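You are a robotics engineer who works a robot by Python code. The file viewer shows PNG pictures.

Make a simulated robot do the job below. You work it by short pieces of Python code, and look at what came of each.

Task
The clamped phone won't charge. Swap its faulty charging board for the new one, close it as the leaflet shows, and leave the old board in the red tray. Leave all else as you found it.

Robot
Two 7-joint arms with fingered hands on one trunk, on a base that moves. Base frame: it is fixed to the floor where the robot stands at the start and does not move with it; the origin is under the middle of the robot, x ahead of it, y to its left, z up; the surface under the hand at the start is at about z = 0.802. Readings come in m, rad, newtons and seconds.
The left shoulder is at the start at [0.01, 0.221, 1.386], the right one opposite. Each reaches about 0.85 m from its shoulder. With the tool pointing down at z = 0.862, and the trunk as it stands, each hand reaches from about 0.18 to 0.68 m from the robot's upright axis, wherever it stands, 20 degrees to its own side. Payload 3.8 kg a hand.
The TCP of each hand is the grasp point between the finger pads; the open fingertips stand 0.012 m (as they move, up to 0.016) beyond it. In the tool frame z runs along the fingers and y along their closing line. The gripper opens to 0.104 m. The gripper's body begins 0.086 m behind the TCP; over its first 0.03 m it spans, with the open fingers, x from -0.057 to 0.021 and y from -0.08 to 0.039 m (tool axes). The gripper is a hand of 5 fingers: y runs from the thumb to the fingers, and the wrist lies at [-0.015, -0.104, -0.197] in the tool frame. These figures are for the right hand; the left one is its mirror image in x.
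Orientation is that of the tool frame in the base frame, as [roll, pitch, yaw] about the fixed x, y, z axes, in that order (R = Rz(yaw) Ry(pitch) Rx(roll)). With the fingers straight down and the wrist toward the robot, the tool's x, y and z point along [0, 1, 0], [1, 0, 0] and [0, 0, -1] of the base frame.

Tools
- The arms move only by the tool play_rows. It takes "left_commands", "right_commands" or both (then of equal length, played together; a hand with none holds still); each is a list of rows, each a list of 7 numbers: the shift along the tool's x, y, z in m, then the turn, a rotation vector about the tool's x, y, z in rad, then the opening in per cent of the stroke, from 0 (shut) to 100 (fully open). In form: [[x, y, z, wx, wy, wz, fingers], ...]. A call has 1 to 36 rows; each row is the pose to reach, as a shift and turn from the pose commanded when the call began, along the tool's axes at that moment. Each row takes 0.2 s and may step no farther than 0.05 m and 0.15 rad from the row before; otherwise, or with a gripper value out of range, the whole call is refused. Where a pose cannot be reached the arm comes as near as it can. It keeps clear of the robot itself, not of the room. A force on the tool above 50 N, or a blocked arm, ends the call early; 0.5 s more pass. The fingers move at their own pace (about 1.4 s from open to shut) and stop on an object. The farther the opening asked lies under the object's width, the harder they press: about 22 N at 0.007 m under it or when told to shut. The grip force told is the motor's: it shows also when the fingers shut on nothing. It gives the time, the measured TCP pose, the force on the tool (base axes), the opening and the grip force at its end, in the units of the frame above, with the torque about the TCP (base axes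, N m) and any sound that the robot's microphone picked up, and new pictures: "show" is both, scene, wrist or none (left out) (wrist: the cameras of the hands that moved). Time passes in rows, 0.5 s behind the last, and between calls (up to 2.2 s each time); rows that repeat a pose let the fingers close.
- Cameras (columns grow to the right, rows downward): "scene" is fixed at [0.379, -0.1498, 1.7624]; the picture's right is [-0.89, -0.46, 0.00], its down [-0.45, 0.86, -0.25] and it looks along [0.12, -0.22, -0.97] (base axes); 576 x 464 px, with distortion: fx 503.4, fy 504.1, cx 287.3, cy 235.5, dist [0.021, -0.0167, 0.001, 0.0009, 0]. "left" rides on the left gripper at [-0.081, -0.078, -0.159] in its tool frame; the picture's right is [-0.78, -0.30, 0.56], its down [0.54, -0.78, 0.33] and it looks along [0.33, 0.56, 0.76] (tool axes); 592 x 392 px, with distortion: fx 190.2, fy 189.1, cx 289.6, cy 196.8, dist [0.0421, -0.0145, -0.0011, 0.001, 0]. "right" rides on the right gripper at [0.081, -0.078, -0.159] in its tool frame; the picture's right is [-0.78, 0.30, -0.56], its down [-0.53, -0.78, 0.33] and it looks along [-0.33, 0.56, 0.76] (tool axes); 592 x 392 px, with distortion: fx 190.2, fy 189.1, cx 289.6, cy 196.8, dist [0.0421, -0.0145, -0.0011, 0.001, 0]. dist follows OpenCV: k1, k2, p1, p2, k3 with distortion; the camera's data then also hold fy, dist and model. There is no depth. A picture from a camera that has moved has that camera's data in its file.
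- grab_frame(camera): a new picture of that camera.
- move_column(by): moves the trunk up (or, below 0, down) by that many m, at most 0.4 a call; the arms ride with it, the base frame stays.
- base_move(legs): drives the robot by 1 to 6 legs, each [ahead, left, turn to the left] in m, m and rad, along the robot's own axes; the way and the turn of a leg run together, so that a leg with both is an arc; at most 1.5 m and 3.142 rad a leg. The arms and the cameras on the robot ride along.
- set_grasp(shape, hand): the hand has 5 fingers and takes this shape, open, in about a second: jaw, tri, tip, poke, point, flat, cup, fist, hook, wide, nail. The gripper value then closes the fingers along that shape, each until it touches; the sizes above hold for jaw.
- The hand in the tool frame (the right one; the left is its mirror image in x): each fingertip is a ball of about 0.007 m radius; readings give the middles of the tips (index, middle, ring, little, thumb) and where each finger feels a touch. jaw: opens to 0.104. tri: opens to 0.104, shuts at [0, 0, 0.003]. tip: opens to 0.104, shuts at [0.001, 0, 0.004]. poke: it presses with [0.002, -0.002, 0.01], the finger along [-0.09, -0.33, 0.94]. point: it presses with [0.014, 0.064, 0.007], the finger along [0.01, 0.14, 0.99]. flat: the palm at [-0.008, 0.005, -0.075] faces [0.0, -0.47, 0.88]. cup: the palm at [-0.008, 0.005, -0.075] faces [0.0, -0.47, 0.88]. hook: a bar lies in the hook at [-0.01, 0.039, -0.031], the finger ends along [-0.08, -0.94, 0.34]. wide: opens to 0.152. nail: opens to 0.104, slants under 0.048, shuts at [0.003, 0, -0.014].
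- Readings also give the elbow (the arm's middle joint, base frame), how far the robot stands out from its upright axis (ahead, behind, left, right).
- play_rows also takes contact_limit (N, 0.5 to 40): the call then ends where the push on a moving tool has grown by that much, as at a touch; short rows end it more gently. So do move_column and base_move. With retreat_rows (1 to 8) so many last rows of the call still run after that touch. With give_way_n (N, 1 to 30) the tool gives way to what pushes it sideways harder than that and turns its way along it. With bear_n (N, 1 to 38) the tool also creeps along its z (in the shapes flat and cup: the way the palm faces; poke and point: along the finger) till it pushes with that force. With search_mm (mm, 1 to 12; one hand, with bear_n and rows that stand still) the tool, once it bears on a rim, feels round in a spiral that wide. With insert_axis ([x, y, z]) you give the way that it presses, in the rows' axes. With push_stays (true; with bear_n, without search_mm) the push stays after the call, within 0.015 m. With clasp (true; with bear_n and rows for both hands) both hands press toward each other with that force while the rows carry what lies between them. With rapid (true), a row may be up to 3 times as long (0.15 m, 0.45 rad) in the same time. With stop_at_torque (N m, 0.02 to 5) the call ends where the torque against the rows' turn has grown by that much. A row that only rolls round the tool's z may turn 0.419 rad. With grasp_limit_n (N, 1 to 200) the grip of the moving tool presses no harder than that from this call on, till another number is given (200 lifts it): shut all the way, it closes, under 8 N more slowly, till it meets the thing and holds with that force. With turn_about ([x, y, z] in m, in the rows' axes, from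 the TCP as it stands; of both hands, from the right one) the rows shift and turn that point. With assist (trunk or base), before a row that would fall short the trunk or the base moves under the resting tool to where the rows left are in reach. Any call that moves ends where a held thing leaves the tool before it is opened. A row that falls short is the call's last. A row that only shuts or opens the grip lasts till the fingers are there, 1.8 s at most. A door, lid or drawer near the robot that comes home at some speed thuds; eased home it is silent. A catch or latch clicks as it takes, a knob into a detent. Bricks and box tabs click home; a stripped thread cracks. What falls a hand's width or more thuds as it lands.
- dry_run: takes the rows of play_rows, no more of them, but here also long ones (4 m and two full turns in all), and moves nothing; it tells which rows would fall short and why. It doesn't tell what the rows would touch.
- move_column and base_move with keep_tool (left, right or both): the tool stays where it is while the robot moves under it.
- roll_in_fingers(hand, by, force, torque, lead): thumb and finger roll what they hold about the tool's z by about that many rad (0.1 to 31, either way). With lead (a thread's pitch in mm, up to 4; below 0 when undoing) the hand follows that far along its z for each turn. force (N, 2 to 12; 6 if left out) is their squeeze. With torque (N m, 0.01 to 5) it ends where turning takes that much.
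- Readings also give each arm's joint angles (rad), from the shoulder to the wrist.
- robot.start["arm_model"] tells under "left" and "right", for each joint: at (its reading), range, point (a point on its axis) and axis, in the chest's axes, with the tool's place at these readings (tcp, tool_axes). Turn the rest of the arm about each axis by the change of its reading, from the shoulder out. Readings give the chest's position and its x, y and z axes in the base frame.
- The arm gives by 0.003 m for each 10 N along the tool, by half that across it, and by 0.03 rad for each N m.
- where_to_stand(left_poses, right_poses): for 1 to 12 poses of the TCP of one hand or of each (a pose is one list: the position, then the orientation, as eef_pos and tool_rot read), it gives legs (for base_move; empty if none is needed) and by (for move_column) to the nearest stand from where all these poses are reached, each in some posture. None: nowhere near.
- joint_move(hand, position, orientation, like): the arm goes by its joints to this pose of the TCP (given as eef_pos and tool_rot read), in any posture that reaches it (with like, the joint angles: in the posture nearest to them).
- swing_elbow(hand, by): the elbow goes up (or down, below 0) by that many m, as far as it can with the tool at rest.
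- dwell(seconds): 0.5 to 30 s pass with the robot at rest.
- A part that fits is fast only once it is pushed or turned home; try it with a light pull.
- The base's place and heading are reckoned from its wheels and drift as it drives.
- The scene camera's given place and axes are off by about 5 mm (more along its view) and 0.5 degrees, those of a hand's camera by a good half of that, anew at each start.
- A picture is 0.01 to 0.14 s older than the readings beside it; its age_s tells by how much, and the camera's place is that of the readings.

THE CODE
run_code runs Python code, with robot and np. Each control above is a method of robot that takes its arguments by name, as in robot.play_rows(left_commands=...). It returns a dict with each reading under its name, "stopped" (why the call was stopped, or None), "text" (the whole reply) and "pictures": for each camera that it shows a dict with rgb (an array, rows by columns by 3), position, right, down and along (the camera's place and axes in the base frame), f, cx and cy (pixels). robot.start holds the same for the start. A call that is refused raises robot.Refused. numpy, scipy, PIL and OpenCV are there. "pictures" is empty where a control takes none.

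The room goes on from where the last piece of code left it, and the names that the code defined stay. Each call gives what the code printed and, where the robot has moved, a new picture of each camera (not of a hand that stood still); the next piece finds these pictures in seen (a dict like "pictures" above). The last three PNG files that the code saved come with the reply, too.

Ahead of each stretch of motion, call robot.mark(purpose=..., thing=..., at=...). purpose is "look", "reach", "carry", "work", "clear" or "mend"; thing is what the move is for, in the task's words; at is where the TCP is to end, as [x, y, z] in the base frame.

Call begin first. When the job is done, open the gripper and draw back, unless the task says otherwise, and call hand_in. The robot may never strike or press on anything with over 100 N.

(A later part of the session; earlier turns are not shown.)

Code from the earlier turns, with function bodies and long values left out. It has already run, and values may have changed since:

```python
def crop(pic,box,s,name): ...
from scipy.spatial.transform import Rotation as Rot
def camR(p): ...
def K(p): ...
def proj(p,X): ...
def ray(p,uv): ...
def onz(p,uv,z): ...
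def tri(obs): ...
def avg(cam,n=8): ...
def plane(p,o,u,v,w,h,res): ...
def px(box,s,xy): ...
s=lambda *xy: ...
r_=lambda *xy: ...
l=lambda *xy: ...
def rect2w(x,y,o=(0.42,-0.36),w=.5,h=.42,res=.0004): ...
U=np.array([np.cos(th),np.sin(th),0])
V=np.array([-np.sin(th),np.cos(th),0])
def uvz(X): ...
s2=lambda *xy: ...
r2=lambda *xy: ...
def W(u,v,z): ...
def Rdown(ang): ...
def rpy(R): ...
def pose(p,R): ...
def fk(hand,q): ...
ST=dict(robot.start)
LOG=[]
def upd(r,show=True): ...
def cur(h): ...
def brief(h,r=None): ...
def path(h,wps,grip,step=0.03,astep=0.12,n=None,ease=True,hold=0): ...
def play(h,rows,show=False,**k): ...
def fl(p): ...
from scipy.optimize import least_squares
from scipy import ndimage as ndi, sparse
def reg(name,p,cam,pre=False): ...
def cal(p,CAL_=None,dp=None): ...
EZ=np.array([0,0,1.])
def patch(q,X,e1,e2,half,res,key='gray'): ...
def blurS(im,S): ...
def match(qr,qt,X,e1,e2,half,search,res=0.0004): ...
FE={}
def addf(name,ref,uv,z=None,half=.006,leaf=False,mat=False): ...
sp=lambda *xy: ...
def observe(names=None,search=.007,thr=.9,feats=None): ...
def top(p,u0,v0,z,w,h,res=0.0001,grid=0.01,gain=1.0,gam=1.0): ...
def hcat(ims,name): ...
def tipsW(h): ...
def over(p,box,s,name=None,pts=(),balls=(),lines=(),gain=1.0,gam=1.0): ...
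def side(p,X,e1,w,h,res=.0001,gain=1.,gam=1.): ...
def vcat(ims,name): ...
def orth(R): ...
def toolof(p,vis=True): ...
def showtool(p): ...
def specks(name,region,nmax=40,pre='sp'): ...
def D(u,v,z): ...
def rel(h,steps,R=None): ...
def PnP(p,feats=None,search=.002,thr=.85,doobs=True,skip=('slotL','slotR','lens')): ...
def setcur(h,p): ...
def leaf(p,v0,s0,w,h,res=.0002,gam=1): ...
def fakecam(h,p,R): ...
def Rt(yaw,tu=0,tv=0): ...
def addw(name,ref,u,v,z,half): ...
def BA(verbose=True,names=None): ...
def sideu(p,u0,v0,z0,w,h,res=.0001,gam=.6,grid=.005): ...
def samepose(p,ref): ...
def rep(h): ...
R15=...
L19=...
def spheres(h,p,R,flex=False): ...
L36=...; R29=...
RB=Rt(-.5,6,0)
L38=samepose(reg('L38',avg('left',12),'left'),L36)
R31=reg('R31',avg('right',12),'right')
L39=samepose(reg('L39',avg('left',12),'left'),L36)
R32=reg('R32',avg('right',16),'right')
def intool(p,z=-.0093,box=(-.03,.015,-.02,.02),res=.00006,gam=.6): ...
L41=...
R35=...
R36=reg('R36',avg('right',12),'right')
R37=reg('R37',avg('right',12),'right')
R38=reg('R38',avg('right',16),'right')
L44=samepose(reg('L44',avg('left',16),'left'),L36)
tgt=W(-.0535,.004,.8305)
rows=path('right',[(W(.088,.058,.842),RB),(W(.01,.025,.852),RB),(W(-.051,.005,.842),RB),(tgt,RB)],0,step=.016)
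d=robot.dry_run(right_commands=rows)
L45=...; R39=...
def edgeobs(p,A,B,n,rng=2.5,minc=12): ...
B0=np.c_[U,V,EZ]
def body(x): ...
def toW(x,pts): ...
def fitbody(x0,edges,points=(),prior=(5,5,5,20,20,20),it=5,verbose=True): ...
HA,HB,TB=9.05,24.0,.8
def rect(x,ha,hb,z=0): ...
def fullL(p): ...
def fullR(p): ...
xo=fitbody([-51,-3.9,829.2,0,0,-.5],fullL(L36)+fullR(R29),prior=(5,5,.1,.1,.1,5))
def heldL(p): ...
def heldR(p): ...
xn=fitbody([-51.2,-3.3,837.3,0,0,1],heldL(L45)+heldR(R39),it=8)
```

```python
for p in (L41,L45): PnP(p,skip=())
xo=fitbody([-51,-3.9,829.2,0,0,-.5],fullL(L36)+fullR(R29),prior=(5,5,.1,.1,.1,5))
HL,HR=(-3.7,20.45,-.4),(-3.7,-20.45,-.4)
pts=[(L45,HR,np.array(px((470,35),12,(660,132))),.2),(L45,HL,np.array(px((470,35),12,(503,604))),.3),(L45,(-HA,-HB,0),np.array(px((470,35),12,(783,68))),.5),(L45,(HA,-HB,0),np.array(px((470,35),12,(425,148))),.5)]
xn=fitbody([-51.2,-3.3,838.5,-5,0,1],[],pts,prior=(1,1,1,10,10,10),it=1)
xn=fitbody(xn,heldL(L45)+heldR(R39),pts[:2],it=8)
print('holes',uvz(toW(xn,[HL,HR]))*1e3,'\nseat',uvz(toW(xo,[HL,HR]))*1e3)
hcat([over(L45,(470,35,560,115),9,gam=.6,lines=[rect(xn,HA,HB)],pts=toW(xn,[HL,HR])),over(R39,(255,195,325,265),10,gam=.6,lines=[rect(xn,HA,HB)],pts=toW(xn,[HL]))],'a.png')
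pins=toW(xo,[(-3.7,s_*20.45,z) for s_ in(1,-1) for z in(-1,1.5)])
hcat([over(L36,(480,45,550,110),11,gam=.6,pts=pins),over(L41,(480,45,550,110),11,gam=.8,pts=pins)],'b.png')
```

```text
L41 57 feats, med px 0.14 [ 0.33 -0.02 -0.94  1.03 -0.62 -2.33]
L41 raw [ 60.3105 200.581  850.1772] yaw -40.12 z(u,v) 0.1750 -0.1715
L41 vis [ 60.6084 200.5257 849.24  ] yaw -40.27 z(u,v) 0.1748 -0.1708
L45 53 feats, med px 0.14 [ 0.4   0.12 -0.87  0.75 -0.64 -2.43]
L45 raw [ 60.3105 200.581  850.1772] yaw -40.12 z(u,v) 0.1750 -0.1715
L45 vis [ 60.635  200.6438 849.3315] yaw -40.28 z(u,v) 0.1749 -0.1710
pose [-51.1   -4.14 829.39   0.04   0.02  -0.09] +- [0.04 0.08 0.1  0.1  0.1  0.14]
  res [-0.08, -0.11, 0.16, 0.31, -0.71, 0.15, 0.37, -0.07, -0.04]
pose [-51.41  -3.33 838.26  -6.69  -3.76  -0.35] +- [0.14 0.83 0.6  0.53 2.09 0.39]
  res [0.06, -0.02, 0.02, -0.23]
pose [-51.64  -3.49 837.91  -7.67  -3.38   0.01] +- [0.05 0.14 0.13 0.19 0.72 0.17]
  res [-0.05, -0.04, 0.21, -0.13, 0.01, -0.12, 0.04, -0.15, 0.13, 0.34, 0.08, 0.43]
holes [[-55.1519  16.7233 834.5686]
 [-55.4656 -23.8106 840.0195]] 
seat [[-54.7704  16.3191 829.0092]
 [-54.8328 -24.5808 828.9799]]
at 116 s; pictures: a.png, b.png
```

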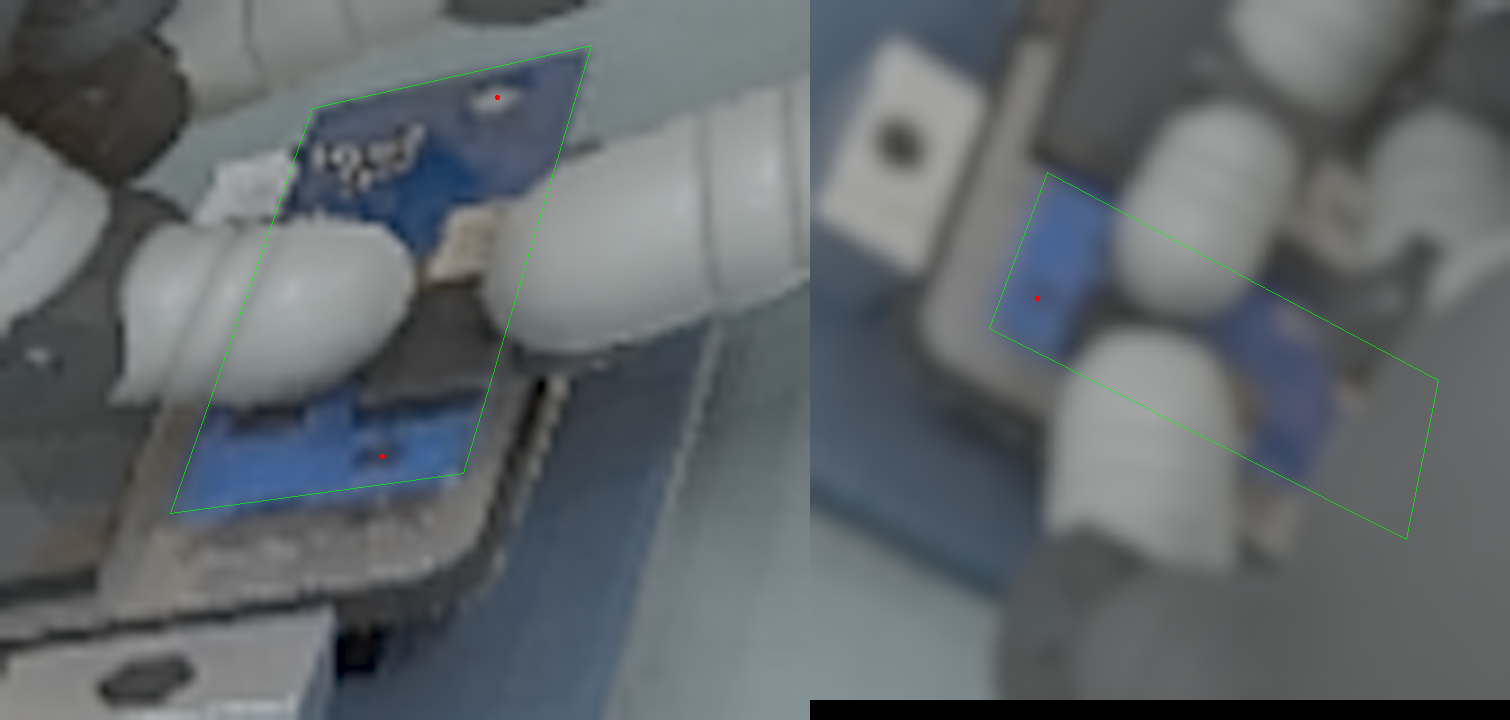

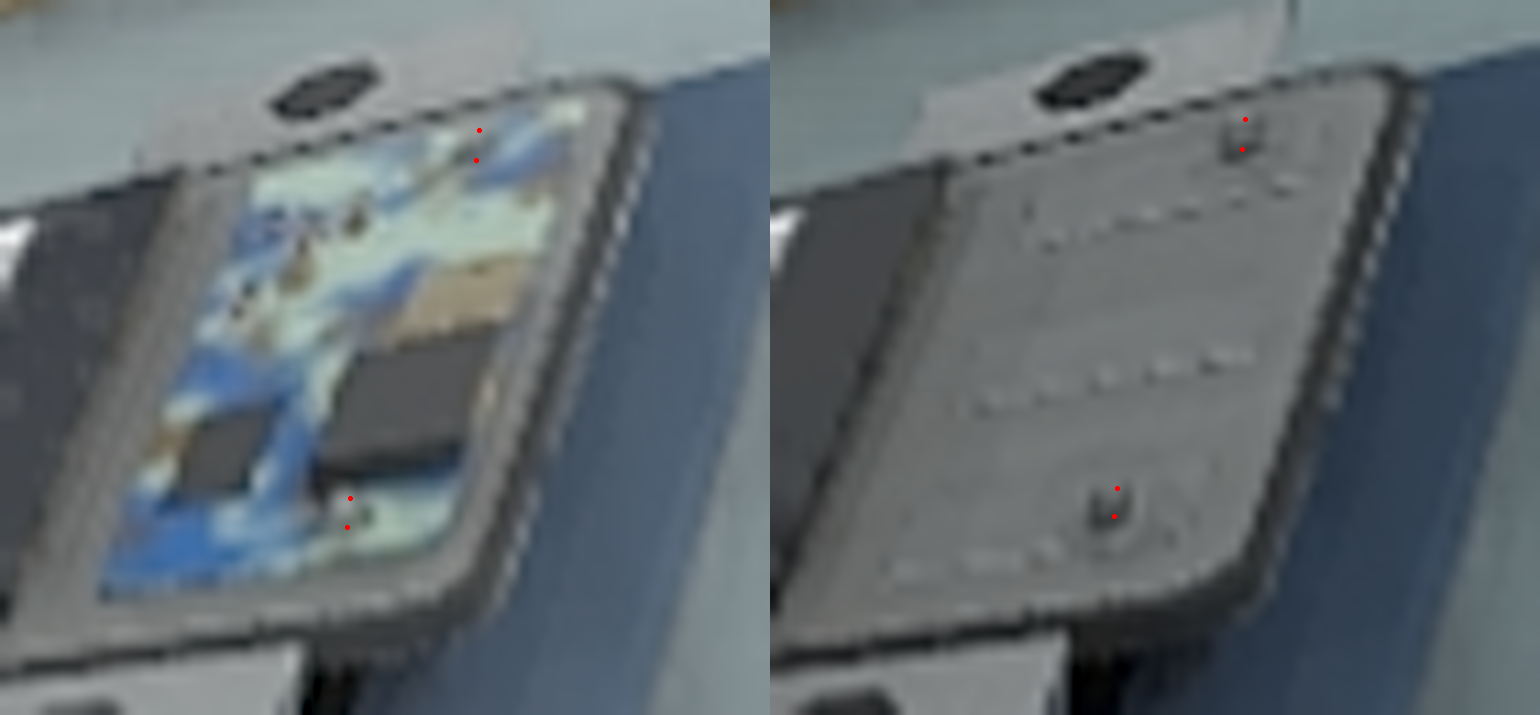

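```python
def moveBody(h,pic,x_now,x_goal,n=4,grip=0,**k):
    p,R=toolof(pic); o0,R0=body(np.array(x_now,float)); o1,R1=body(np.array(x_goal,float)); dR=R1@R0.T
    setcur(h,pic); tgt=o1+dR@(p-o0)
    rows=path(h,[(tgt,dR@R)],grip,n=n,ease=False); return play(h,rows,**k)
goal=[-51.1,-4.1,833.0,0,-1.5,-.15]
r=moveBody('right',R39,xn,goal,n=4); rep('right'); rep('left')
L46=samepose(reg('L46',avg('left',24),'left'),L45); PnP(L46,skip=()); R40=reg('R40',avg('right',24),'right'); PnP(R40,skip=(),search=.003)
xn2=fitbody(goal,heldL(L46)+heldR(R40),it=8)
print('holes',uvz(toW(xn2,[HL,HR]))*1e3)
hcat([over(L46,(470,35,560,115),9,gam=.6,lines=[rect(xn2,HA,HB)],pts=toW(xn2,[HL,HR])),over(R40,(255,195,325,265),10,gam=.6,lines=[rect(xn2,HA,HB)],pts=toW(xn2,[HL]))],'a.png')
```

```text
right uvz [-0.0532  0.0075  0.8277] yaw -0.85 z-axis(u,v) 0.0713 0.1339 F [0.7, 0.5, -0.2] w 0.0038 gf 5.0 elbow [-0.3743 -0.2743  0.9181] stop None
 tips [[4.1, 8.4, -13.9], [2.7, -11.0, -15.2]] touch [[0.0001, 0.0037, -0.0087], None, None, None, [-0.0011, -0.0051, -0.0078]] mean F None M [-0.02, 0.0, -0.03] []
 tips [[-3.9, 10.1, -13.1], [-1.9, -12.4, -14.5]] touch [[0.0017, 0.0048, -0.0073], None, None, None, [-0.0002, -0.0078, -0.006]] mean F None M [0.0, 0.0, 0.02] []
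L46 60 feats, med px 0.14 [ 0.94  0.66 -1.3   0.21 -0.21 -1.9 ]
L46 raw [ 60.3105 200.581  850.1772] yaw -40.12 z(u,v) 0.1750 -0.1715
L46 vis [ 60.8953 201.327  848.8921] yaw -40.24 z(u,v) 0.1748 -0.1716
R40 55 feats, med px 0.11 [ 0.61 -1.03  0.26  0.44 -0.24 -0.86]
R40 raw [-54.5339   6.5888 826.7345] yaw -0.87 z(u,v) 0.0720 0.1328
R40 vis [-53.6056   5.8906 826.9658] yaw -0.93 z(u,v) 0.0722 0.1332
pose [-51.92  -3.01 833.26  -0.06  -1.59  -1.46] +- [0.07 0.12 0.12 0.17 0.76 0.18]
  res [0.03, -0.11, 0.19, -0.12, -0.11, -0.1, -0.0, -0.09, -1.02, 1.55]
holes [[-55.0833  17.5274 832.7356]
 [-56.1292 -23.3592 832.7783]]
at 117 s; pictures: scene, right, a.png
```

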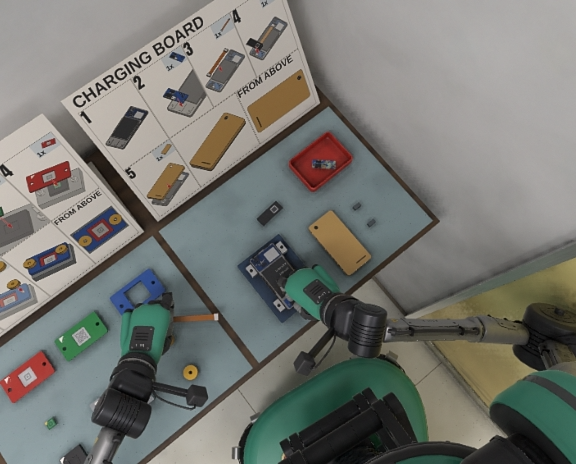

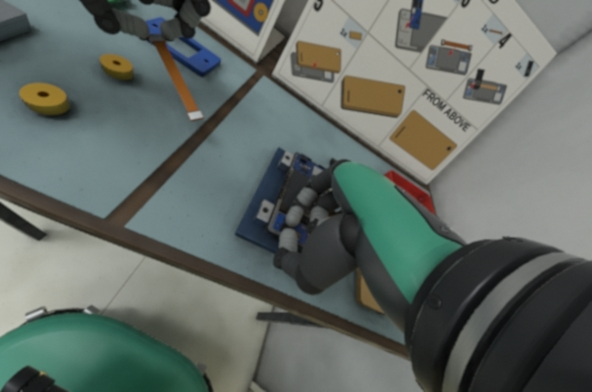

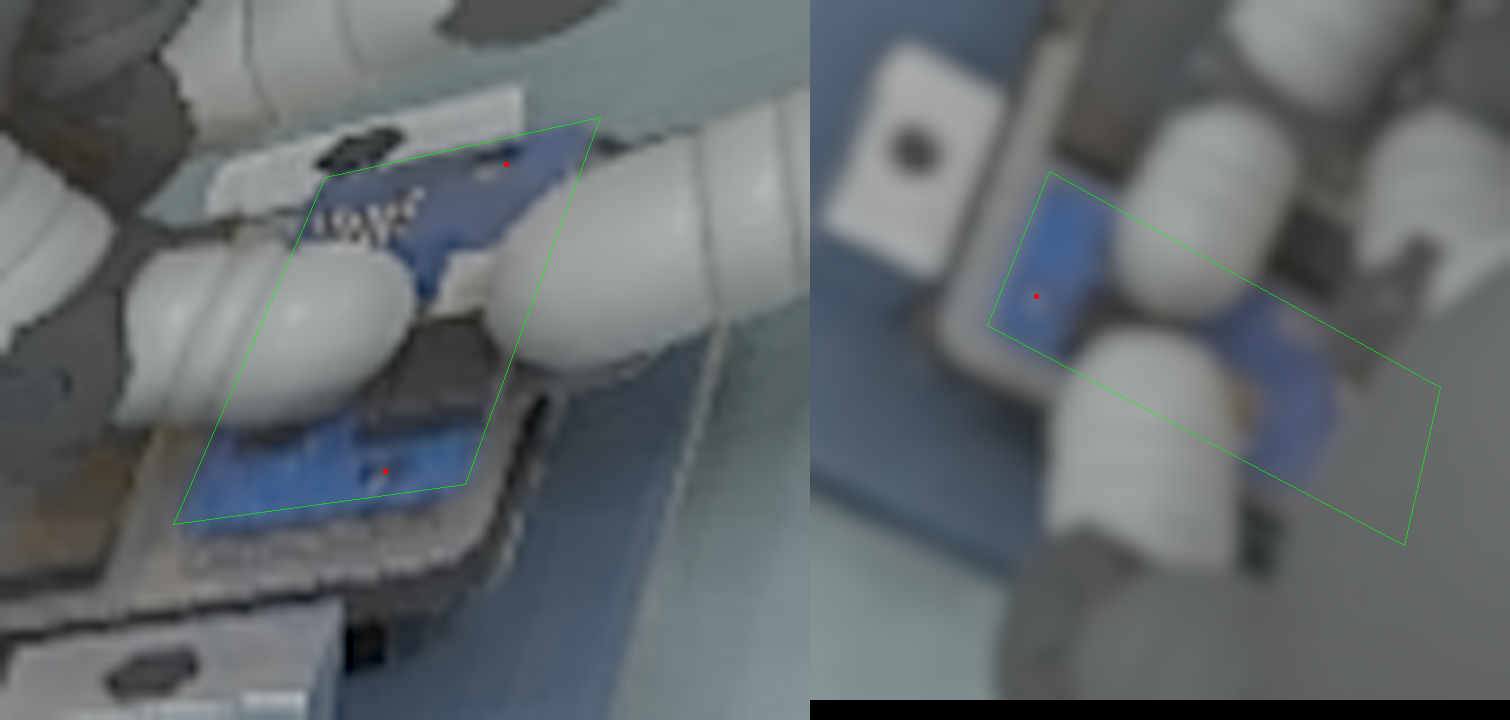

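```python
def intoolpose(x,pic):
    p,R=toolof(pic); o,Rb=body(np.array(x)); return np.round(R.T@(o-p)*1e3,2), np.round(Rot.from_matrix(R.T@Rb@np.array([[0,1,0],[1,0,0],[0,0,-1.]]).T).as_rotvec(degrees=True),2)
print(intoolpose(xn,R39),intoolpose(xn2,R40))
for p in (L38,L39): PnP(p,skip=())
print('old, seated, same kind of fit:')
x1=fitbody(xo,heldL(L38)+heldR(R31)[:1],it=6,prior=(5,5,5,.2,.2,5)); x2=fitbody(xo,heldL(L39)+heldR(R32)[:1],it=6,prior=(5,5,5,.2,.2,5))
x3=fitbody(xn2,heldL(L46)+heldR(R40)[:1],it=6)
print('new on the mat:'); x4=fitbody([95.7,52.2,802.8,0,0,-.3],fullR(R15)[:3]+[(R15,(-HA,-22,-TB),(-HA,-7,-TB),6)],prior=(5,5,.1,.1,.1,5)); x5=fitbody(x4,heldR(R35)[:3],prior=(5,5,.1,.1,.1,.1))
hcat([top(p,-.051,.012,z,.03,.03,.00006,grid=.005,gam=.6) for p,z in((R31,.8292),(R40,.8331),(L46,.8331))],'a.png')
```

```text
(array([-8.09,  2.62, -7.04]), array([ 2.69, -7.49, -0.46])) (array([-7.97,  2.27, -7.29]), array([ 2.42, -7.81,  0.7 ]))
L38 58 feats, med px 0.13 [ 0.23  0.13 -0.93  0.76 -0.82 -2.33]
L38 raw [ 60.3105 200.581  850.1772] yaw -40.12 z(u,v) 0.1750 -0.1715
L38 vis [ 60.4992 200.6088 849.2971] yaw -40.27 z(u,v) 0.1750 -0.1709
L39 56 feats, med px 0.14 [ 0.41 -0.04 -1.07  0.82 -0.73 -2.32]
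L39 raw [ 60.3105 200.581  850.1772] yaw -40.12 z(u,v) 0.1750 -0.1715
L39 vis [ 60.7182 200.5244 849.1358] yaw -40.27 z(u,v) 0.1749 -0.1709
old, seated, same kind of fit:
pose [-50.4   -4.59 827.57   2.7    0.04   0.24] +- [0.09 0.36 0.32 0.31 0.2  0.18]
  res [-0.21, 0.05, 0.29, 0.0, 0.05, -0.26, -0.26]
pose [-52.17  -3.79 830.64  -2.13  -0.01  -1.29] +- [0.15 0.27 0.26 0.32 0.2  0.37]
  res [0.12, 0.26, -0.14, -0.34, 1.03, 0.23, -0.43]
pose [-51.91  -3.04 833.22  -0.16  -0.97  -1.39] +- [0.06 0.13 0.12 0.17 0.75 0.18]
  res [-0.01, -0.09, 0.13, -0.15, -0.02, -0.13, 0.01]
new on the mat:
pose [ 95.87  52.23 802.83   0.    -0.02  -0.4 ] +- [0.08 0.06 0.1  0.1  0.1  0.24]
  res [-0.03, 0.04, -0.15, 0.21]
pose [ 95.72  52.09 802.83   0.    -0.02  -0.4 ] +- [0.18 0.12 0.1  0.1  0.1  0.1 ]
  res [0.01, -0.08, 0.09]
at 117 s; pictures: a.png
```

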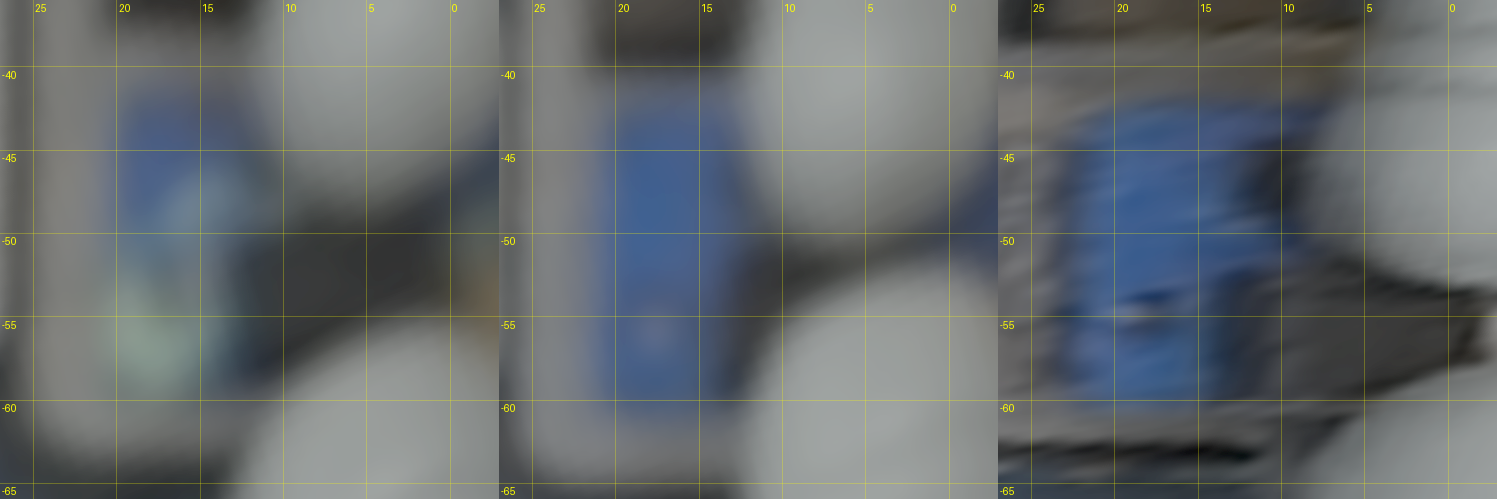

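```python
goal=[-51.1,-4.1,832.1,0,-1.5,-.2]
r=moveBody('right',R40,xn2,goal,n=3); rep('right')
L47=samepose(reg('L47',avg('left',24),'left'),L46); PnP(L47,skip=()); R41=reg('R41',avg('right',24),'right'); PnP(R41,skip=(),search=.003)
xn3=fitbody(goal,heldL(L47)+heldR(R41)[:1],it=8)
print('holes',uvz(toW(xn3,[HL,HR]))*1e3, intoolpose(xn3,R41))
hcat([over(L47,(470,35,560,115),9,gam=.6,lines=[rect(xn3,HA,HB)],pts=toW(xn3,[HL,HR])),over(R41,(255,195,325,265),10,gam=.6,lines=[rect(xn3,HA,HB)],pts=toW(xn3,[HL]))],'a.png')
```

```text
right uvz [-0.0527  0.0101  0.8267] yaw 0.40 z-axis(u,v) 0.0662 0.1413 F [0.3, 0.0, -0.3] w 0.0038 gf 4.6 elbow [-0.3735 -0.2798  0.9182] stop None
 tips [[4.1, 8.4, -13.9], [2.7, -11.0, -15.2]] touch [[0.0008, 0.0037, -0.0077], None, None, None, [-0.001, -0.0052, -0.0078]] mean F None M [0.0, -0.02, 0.01] []
L47 3 feats, med px 1.92 [-0.11  1.42 -0.86  1.61  0.06  0.05]
L47 raw [ 60.3105 200.581  850.1772] yaw -40.12 z(u,v) 0.1750 -0.1715
L47 vis [ 59.5545 202.0475 849.201 ] yaw -40.13 z(u,v) 0.1743 -0.1701
R41 61 feats, med px 0.13 [-0.73  0.41  0.13  0.66  0.66  0.45]
R41 raw [-52.1296   8.9434 826.3525] yaw 0.36 z(u,v) 0.0685 0.1400
R41 vis [-53.0791   9.1278 826.3796] yaw 0.38 z(u,v) 0.0676 0.1404
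pose [-51.55 -10.04 827.13  -3.14   0.69   0.21] +- [0.08 0.5  0.38 0.24 0.96 0.2 ]
  res [0.04, -0.03, -0.39, 0.34, -0.03, 0.18, -0.62]
holes [[-55.3404  10.3474 825.6587]
 [-55.1666 -30.4908 827.8989]] (array([-18.89,   1.45,  -3.33]), array([  4.65, -11.18,   0.38]))
at 118 s; hardest press of base, trunk or arm so far: 31 N; pictures: scene, a.png
```

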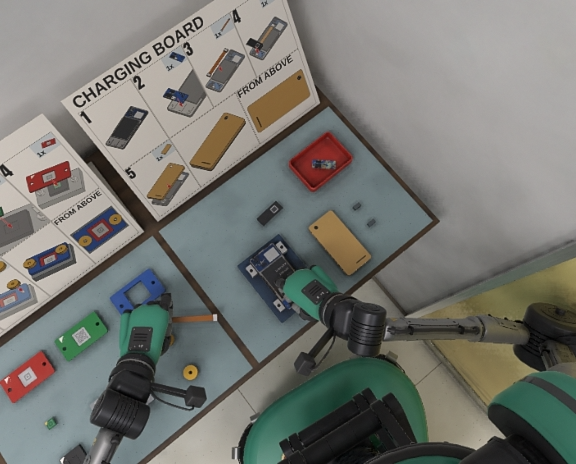

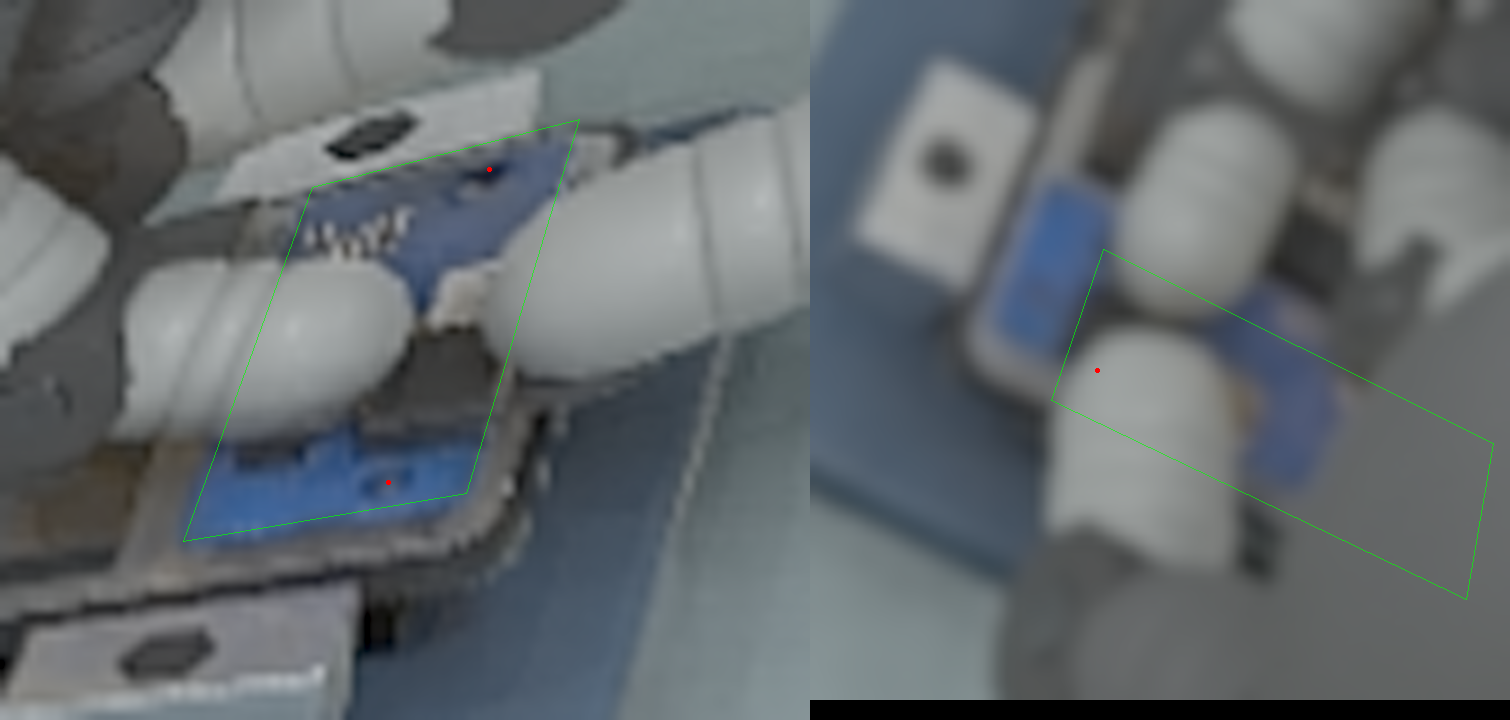

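```python
print(LOG[-1]['text'])
robot.mark(purpose='mend',thing='right elbow away from the wall, new charging board held clear',at=fl(W(-.053,.006,.8305)))
r=play('right',rel('right',[(0,0,2,0),(0,0,4,0)])); 
r=upd(robot.swing_elbow(hand='right',by=-0.04)); brief('right'); rep('right'); rep('left')
```

```text
clock: 117.6
left_eef_pos: [0.6057, -0.1259, 0.849]
left_tool_rot: [2.893, 0.02, 0.455]
left_wrist_force: [0.2, -0.2, -0.8]
left_moment: [-0.01, 0.0, -0.04]
left_grip_width: 0.0066
left_gripper_force: 2.4
left_shape: nail
left_fingertips: [[-0.0039, 0.0101, -0.0131], [0.0096, -0.0037, -0.0529], [0.0247, -0.006, -0.0609], [0.0359, -0.0073, -0.0672], [-0.0019, -0.0124, -0.0145]]
left_touch: [[0.0012, 0.0048, -0.0072], -, -, -, [0.0002, -0.008, -0.0064]]
left_joint angles: [0.878, 1.265, -1.152, 2.171, 0.702, -0.583, 0.628]
left_elbow: [0.4896, 0.3312, 1.0842]
right_eef_pos: [0.4236, -0.2588, 0.8267]
right_tool_rot: [3.073, -0.141, 1.179]
right_wrist_force: [0.3, 0.0, -0.3]
right_moment: [0.0, -0.02, 0.01]
right_grip_width: 0.0038
right_gripper_force: 4.6
right_shape: nail
right_fingertips: [[0.0041, 0.0084, -0.0139], [-0.008, -0.0033, -0.0569], [-0.0251, -0.0051, -0.0636], [-0.0372, -0.0065, -0.0686], [0.0027, -0.011, -0.0152]]
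right_touch: [[0.0008, 0.0037, -0.0077], -, -, -, [-0.001, -0.0052, -0.0078]]
right_joint angles: [0.33, 0.627, -0.798, 2.335, 0.145, -1.375, 0.92]
right_elbow: [0.0141, -0.3975, 0.9182]
right joints allow a turn about the tool's z of: [1.222, -4.189]
the right forearm leant on something, up to 32 N
trunk travel left (down, up): [-0.236, 0.22]
robot x, y, heading: [0.1141, -0.0149, -0.559]
stands out: [0.515, 0.377, 0.567, 0.438]
chest position: [0.123, -0.015, 1.1637]
chest axes: [[0.8387, -0.5292, -0.1288], [0.5332, 0.846, -0.0037], [0.1109, -0.0656, 0.9917]]
hardest press of base, trunk or arm so far: 31 N
right uvz [-0.0544  0.0085  0.831 ] yaw 0.36 z-axis(u,v) 0.0654 0.1393 F [-0.1, 0.1, 0.0] w 0.0038 gf 4.7 elbow [-0.3705 -0.2759  0.9198] stop None
clock: 119.3
left_eef_pos: [0.6034, -0.1295, 0.8493]
left_tool_rot: [2.895, 0.018, 0.455]
left_wrist_force: [-0.4, 0.4, 0.3]
left_moment: [-0.01, 0.0, 0.02]
left_grip_width: 0.0066
left_gripper_force: 3.0
left_shape: nail
left_fingertips: [[-0.0039, 0.0101, -0.0131], [0.0096, -0.0037, -0.0529], [0.0247, -0.006, -0.0609], [0.0359, -0.0073, -0.0672], [-0.0033, -0.014, -0.015]]
left_touch: [[-0.0018, 0.0051, -0.0066], -, -, -, [0.0, -0.0072, -0.0083]]
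left_joint angles: [0.876, 1.264, -1.152, 2.169, 0.7, -0.581, 0.628]
left_elbow: [0.4905, 0.3295, 1.084]
right_eef_pos: [0.4199, -0.2628, 0.8298]
right_tool_rot: [3.074, -0.139, 1.178]
right_wrist_force: [-0.1, -0.2, -0.5]
right_moment: [0.02, -0.02, 0.02]
right_grip_width: 0.0038
right_gripper_force: 4.8
right_shape: nail
right_fingertips: [[0.0041, 0.0084, -0.0139], [-0.008, -0.0033, -0.0569], [-0.0251, -0.0051, -0.0636], [-0.0372, -0.0065, -0.0686], [0.0027, -0.011, -0.0152]]
right_touch: [[0.0004, 0.0031, -0.008], -, -, -, [-0.0014, -0.0049, -0.008]]
right_joint angles: [0.136, 0.424, -0.613, 2.34, 0.056, -1.41, 0.672]
right_elbow: [0.0032, -0.3296, 0.8865]
the right forearm leant on something, up to 30 N
trunk travel left (down, up): [-0.236, 0.22]
robot x, y, heading: [0.1138, -0.0153, -0.559]
stands out: [0.515, 0.377, 0.562, 0.394]
chest position: [0.1205, -0.0203, 1.1645]
chest axes: [[0.8388, -0.5291, -0.128], [0.5336, 0.8457, 0.0006], [0.108, -0.0688, 0.9918]]
hardest press of base, trunk or arm so far: 33 N
right uvz [-0.0545  0.0049  0.8298] yaw 0.36 z-axis(u,v) 0.0654 0.1393 F [-0.1, -0.2, -0.5] w 0.0038 gf 4.8 elbow [-0.4104 -0.2219  0.8865] stop None
 tips [[4.1, 8.4, -13.9], [2.7, -11.0, -15.2]] touch [[0.0004, 0.0031, -0.008], None, None, None, [-0.0014, -0.0049, -0.008]] mean F None M [0.02, -0.02, 0.02] []
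 tips [[-3.9, 10.1, -13.1], [-3.3, -14.0, -15.0]] touch [[-0.0018, 0.0051, -0.0066], None, None, None, [0.0, -0.0072, -0.0083]] mean F None M [-0.01, 0.0, 0.02] []
at 119 s; hardest press of base, trunk or arm so far: 33 N; pictures: scene, right, left
```

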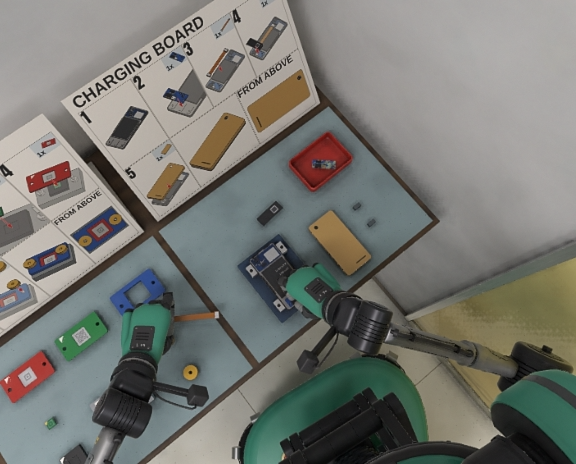

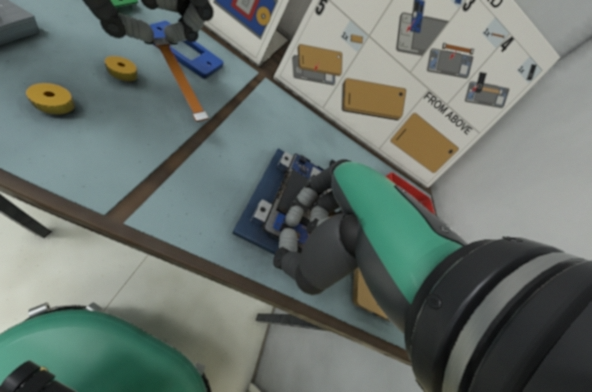

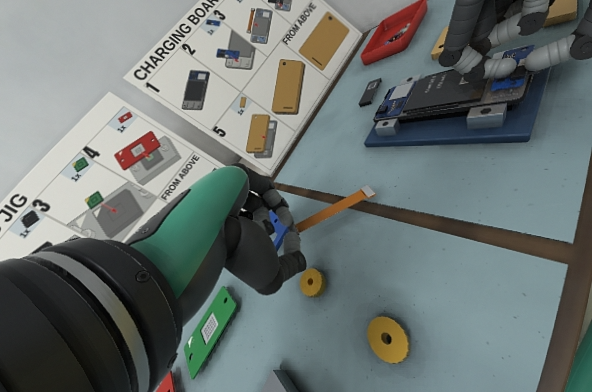

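```python
def rep(h):
    print(' tips',np.round(np.array(ST[h+'_fingertips'])[[0,4]]*1e3,1).tolist(),'touch',[t for t in (LOG[-1].get(h+'_touch') or []) if t],'gf',ST[h+'_gripper_force'],'mean F',LOG[-1].get(h+'_mean force'),[x for x in LOG[-1]['text'].split('\n') if x.startswith('heard') or 'search' in x or 'felt' in x or 'leant' in x or 'short' in x])
for f in FE.values(): f['obs'].pop('L47',None)
L48=reg('L48',avg('left',24),'left'); PnP(L48,skip=(),search=.003); R42=reg('R42',avg('right',24),'right'); PnP(R42,skip=(),search=.003)
def predict(xprev,pprev,pnow):
    p0,R0=toolof(pprev); p1,R1=toolof(pnow); o,Rb=body(np.array(xprev)); dR=R1@R0.T
    return np.r_[uvz(p1+dR@(o-p0))[0]*1e3,Rot.from_matrix(B0.T@dR@Rb).as_euler('xyz',degrees=True)]
xp=predict(xn2,R40,R42); print(xp)
xn4=fitbody(xp,heldL(L48)+heldR(R42)[:1],it=8)
print('holes',uvz(toW(xn4,[HL,HR]))*1e3, intoolpose(xn4,R42))
hcat([over(L48,(470,35,560,115),9,gam=.6,lines=[rect(xn4,HA,HB)],pts=toW(xn4,[HL,HR])),over(R42,(255,195,325,265),10,gam=.6,lines=[rect(xn4,HA,HB)],pts=toW(xn4,[HL]))],'a.png')
```

```text
L48 50 feats, med px 0.12 [-0.01  1.32 -0.54  1.54  0.27 -2.  ]
L48 raw [ 61.2971 198.962  849.86  ] yaw -40.16 z(u,v) 0.1763 -0.1713
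L48 vis [ 60.6093 200.0719 849.1752] yaw -40.28 z(u,v) 0.1751 -0.1704
R42 46 feats, med px 0.08 [ 1.12 -1.34  0.53  0.23 -0.8  -1.78]
R42 raw [-55.3992   4.3949 829.1641] yaw 0.40 z(u,v) 0.0670 0.1394
R42 vis [-53.8318   3.5324 829.7234] yaw 0.30 z(u,v) 0.0679 0.1398
[-51.9448  -5.3611 835.9695   0.2305  -1.5093  -0.23  ]
pose [-51.69  -5.15 835.91  -0.32  -0.76   0.91] +- [0.05 0.13 0.12 0.18 0.71 0.15]
  res [-0.05, -0.01, 0.08, 0.2, -0.15, -0.05, 0.0]
holes [[-55.7067  15.2337 835.3464]
 [-55.0612 -25.6606 835.5763]] (array([-7.77,  2.52, -7.18]), array([ 3.25, -8.31, -0.4 ]))
at 119 s; hardest press of base, trunk or arm so far: 33 N; pictures: a.png
```

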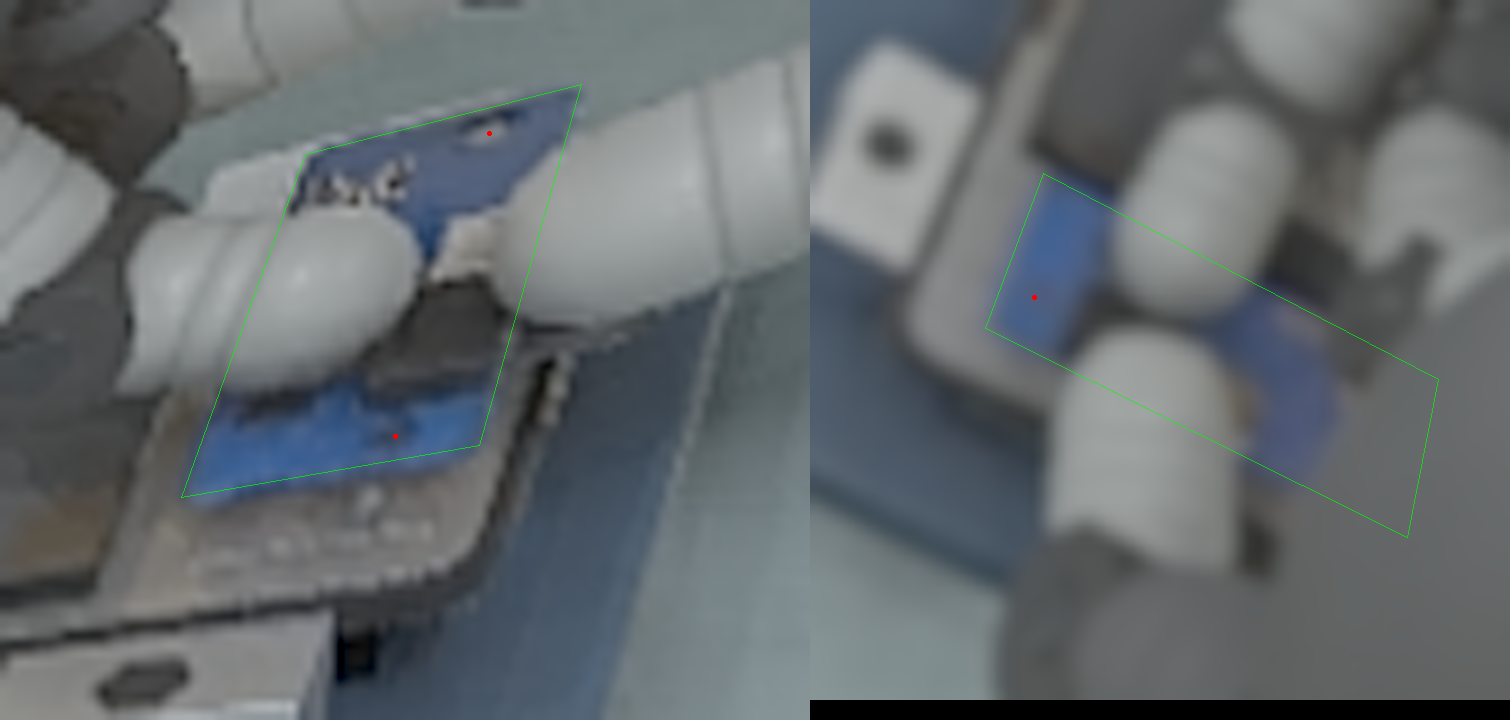

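```python
robot.mark(purpose='carry',thing='new charging board, onto the pins in the phone',at=fl(W(-.053,.0045,.823)))
goal=[-51.1,-4.14,832.3,0,-.8,-.15]
r=moveBody('right',R42,xn4,goal,n=4); rep('right')
L49=reg('L49',avg('left',24),'left'); PnP(L49,skip=(),search=.003); R43=reg('R43',avg('right',24),'right'); PnP(R43,skip=(),search=.003)
xp=predict(xn4,R42,R43); print(xp)
xn5=fitbody(xp,heldL(L49)+heldR(R43)[:1],it=8)
print('holes',uvz(toW(xn5,[HL,HR]))*1e3, intoolpose(xn5,R43))
hcat([over(L49,(470,35,560,115),9,gam=.6,lines=[rect(xn5,HA,HB)],pts=toW(xn5,[HL,HR])),over(R43,(255,195,325,265),10,gam=.6,lines=[rect(xn5,HA,HB)],pts=toW(xn5,[HL]))],'a.png')
```

```text
right uvz [-0.0534  0.0046  0.8262] yaw -0.63 z-axis(u,v) 0.0697 0.1371 F [-0.5, -1.0, -0.4] w 0.0038 gf 4.4 elbow [-0.4119 -0.2179  0.8854] stop None
 tips [[4.1, 8.4, -13.9], [2.7, -11.0, -15.2]] touch [[0.0007, 0.0031, -0.0083], [-0.0006, -0.0054, -0.0085]] gf 4.4 mean F None []
L49 46 feats, med px 0.11 [ 0.08  1.26 -0.52  1.73  0.44 -2.12]
L49 raw [ 61.1979 199.4213 849.8718] yaw -40.14 z(u,v) 0.1763 -0.1717
L49 vis [ 60.5907 200.506  849.1812] yaw -40.27 z(u,v) 0.1749 -0.1707
R43 54 feats, med px 0.10 [0.27 0.61 0.39 0.51 1.1  1.11]
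R43 raw [-52.5609   3.6408 825.9583] yaw -0.76 z(u,v) 0.0719 0.1362
R43 vis [-52.6887   4.4164 826.2378] yaw -0.70 z(u,v) 0.0706 0.1363
[-50.7012  -4.2907 832.4449  -0.452   -0.7728  -0.0944]
pose [-50.85  -4.51 832.63  -0.66  -1.78  -0.74] +- [0.07 0.13 0.14 0.2  0.9  0.2 ]
  res [0.01, -0.07, 0.07, 0.13, -0.01, -0.11, 0.01]
holes [[-54.2621  15.9805 831.8763]
 [-54.8062 -24.9132 832.3478]] (array([-7.96,  2.39, -7.4 ]), array([ 2.21, -8.55,  0.18]))
at 120 s; hardest press of base, trunk or arm so far: 33 N; pictures: scene, right, a.png
```

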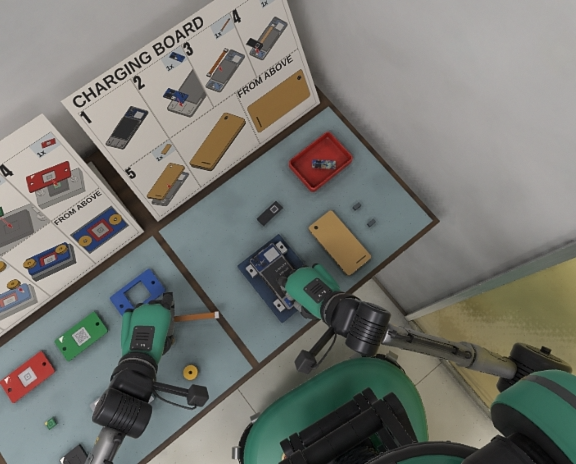

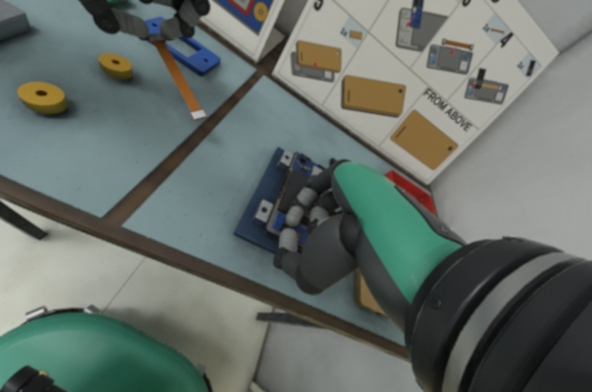

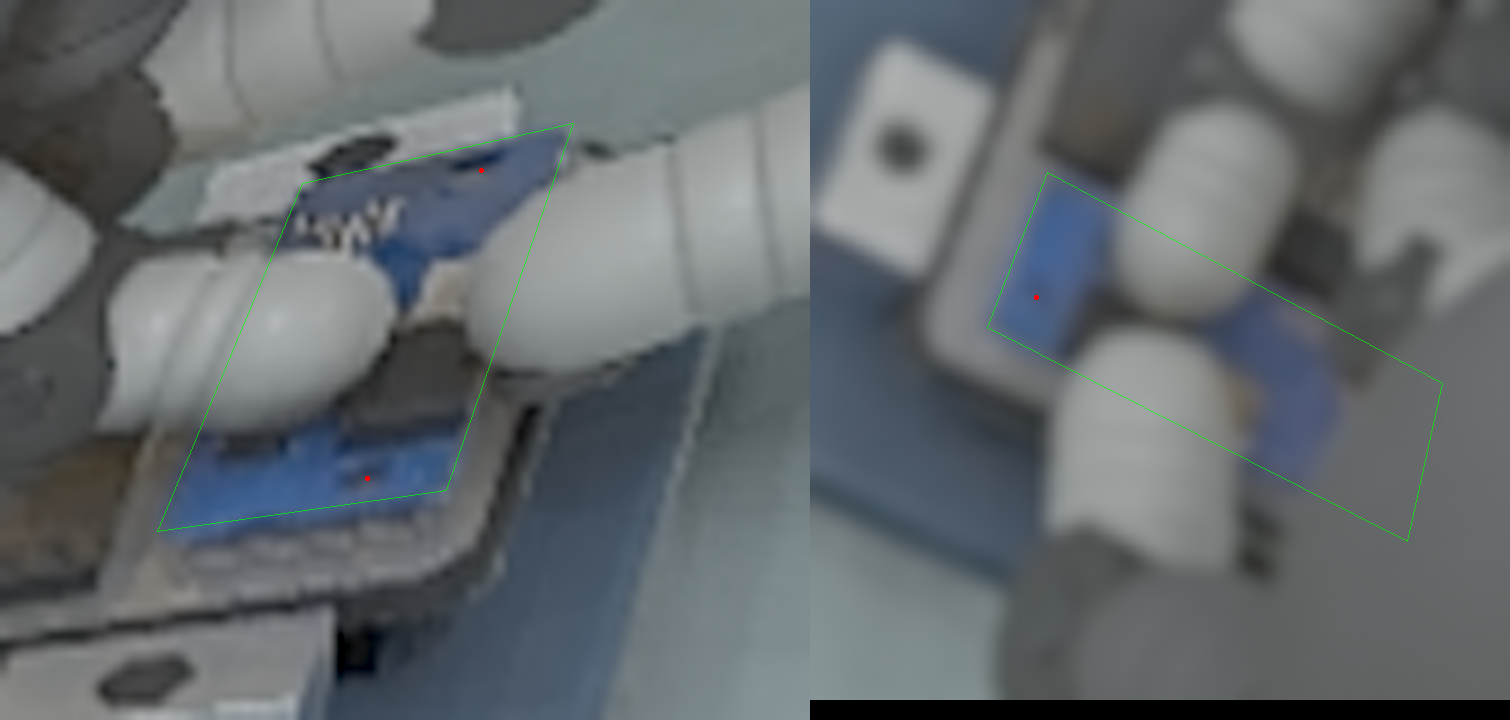

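```python
r=play('right',rel('right',[(-.3,.3,-z,0) for z in (.6,1.3,2,2.7,3.4,4.1,4.8)]),contact_limit=2.5); rep('right')
L50=reg('L50',avg('left',24),'left'); PnP(L50,skip=(),search=.003); R44=reg('R44',avg('right',24),'right'); PnP(R44,skip=(),search=.003)
xp=predict(xn5,R43,R44); print(xp)
xn6=fitbody(xp,heldL(L50)+heldR(R44)[:1],it=8)
print('holes',uvz(toW(xn6,[HL,HR]))*1e3, intoolpose(xn6,R44))
hcat([over(L50,(470,35,560,115),9,gam=.6,lines=[rect(xo,HA,HB)]),over(R44,(255,195,325,265),10,gam=.6,lines=[rect(xo,HA,HB)])],'a.png')
```

```text
right uvz [-0.0519  0.0054  0.8233] yaw -0.61 z-axis(u,v) 0.0677 0.1372 F [1.0, -0.6, 0.6] w 0.0039 gf 4.7 elbow [-0.4149 -0.2231  0.8864] stop stopped in row 7 (right hand): the force on the tool changed by as much as was asked; the commanded pose now lies on the row's line, as far along as the tool got
 tips [[4.1, 8.4, -13.9], [2.7, -11.0, -15.2]] touch [[0.0002, 0.0031, -0.0087], [-0.0003, -0.0049, -0.0084]] gf 4.7 mean F None []
L50 55 feats, med px 0.14 [-0.69  0.96 -0.57 -0.52 -1.13 -1.6 ]
L50 raw [ 61.3556 200.2014 849.7285] yaw -40.17 z(u,v) 0.1740 -0.1703
L50 vis [ 60.491  200.5822 849.3327] yaw -40.27 z(u,v) 0.1749 -0.1706
R44 59 feats, med px 0.14 [-0.4   0.14  0.1   0.91  0.59  0.77]
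R44 raw [-52.1305   4.5781 822.9525] yaw -0.72 z(u,v) 0.0714 0.1358
R44 vis [-52.6547   4.7135 822.9375] yaw -0.68 z(u,v) 0.0704 0.1364
[-50.8113  -4.2123 829.3253  -0.6563  -1.7711  -0.7242]
pose [-50.88  -4.38 829.85  -3.29   0.    -0.93] +- [0.06 0.13 0.14 0.22 0.86 0.18]
  res [0.01, 0.23, -0.13, 0.32, -0.16, 0.07, -0.0]
holes [[-54.2436  16.0664 828.2774]
 [-54.9077 -24.761  830.6211]] (array([-8.06,  2.36, -7.94]), array([  3.98, -11.18,   0.41]))
at 123 s; hardest press of base, trunk or arm so far: 33 N; pictures: scene, right, a.png
```

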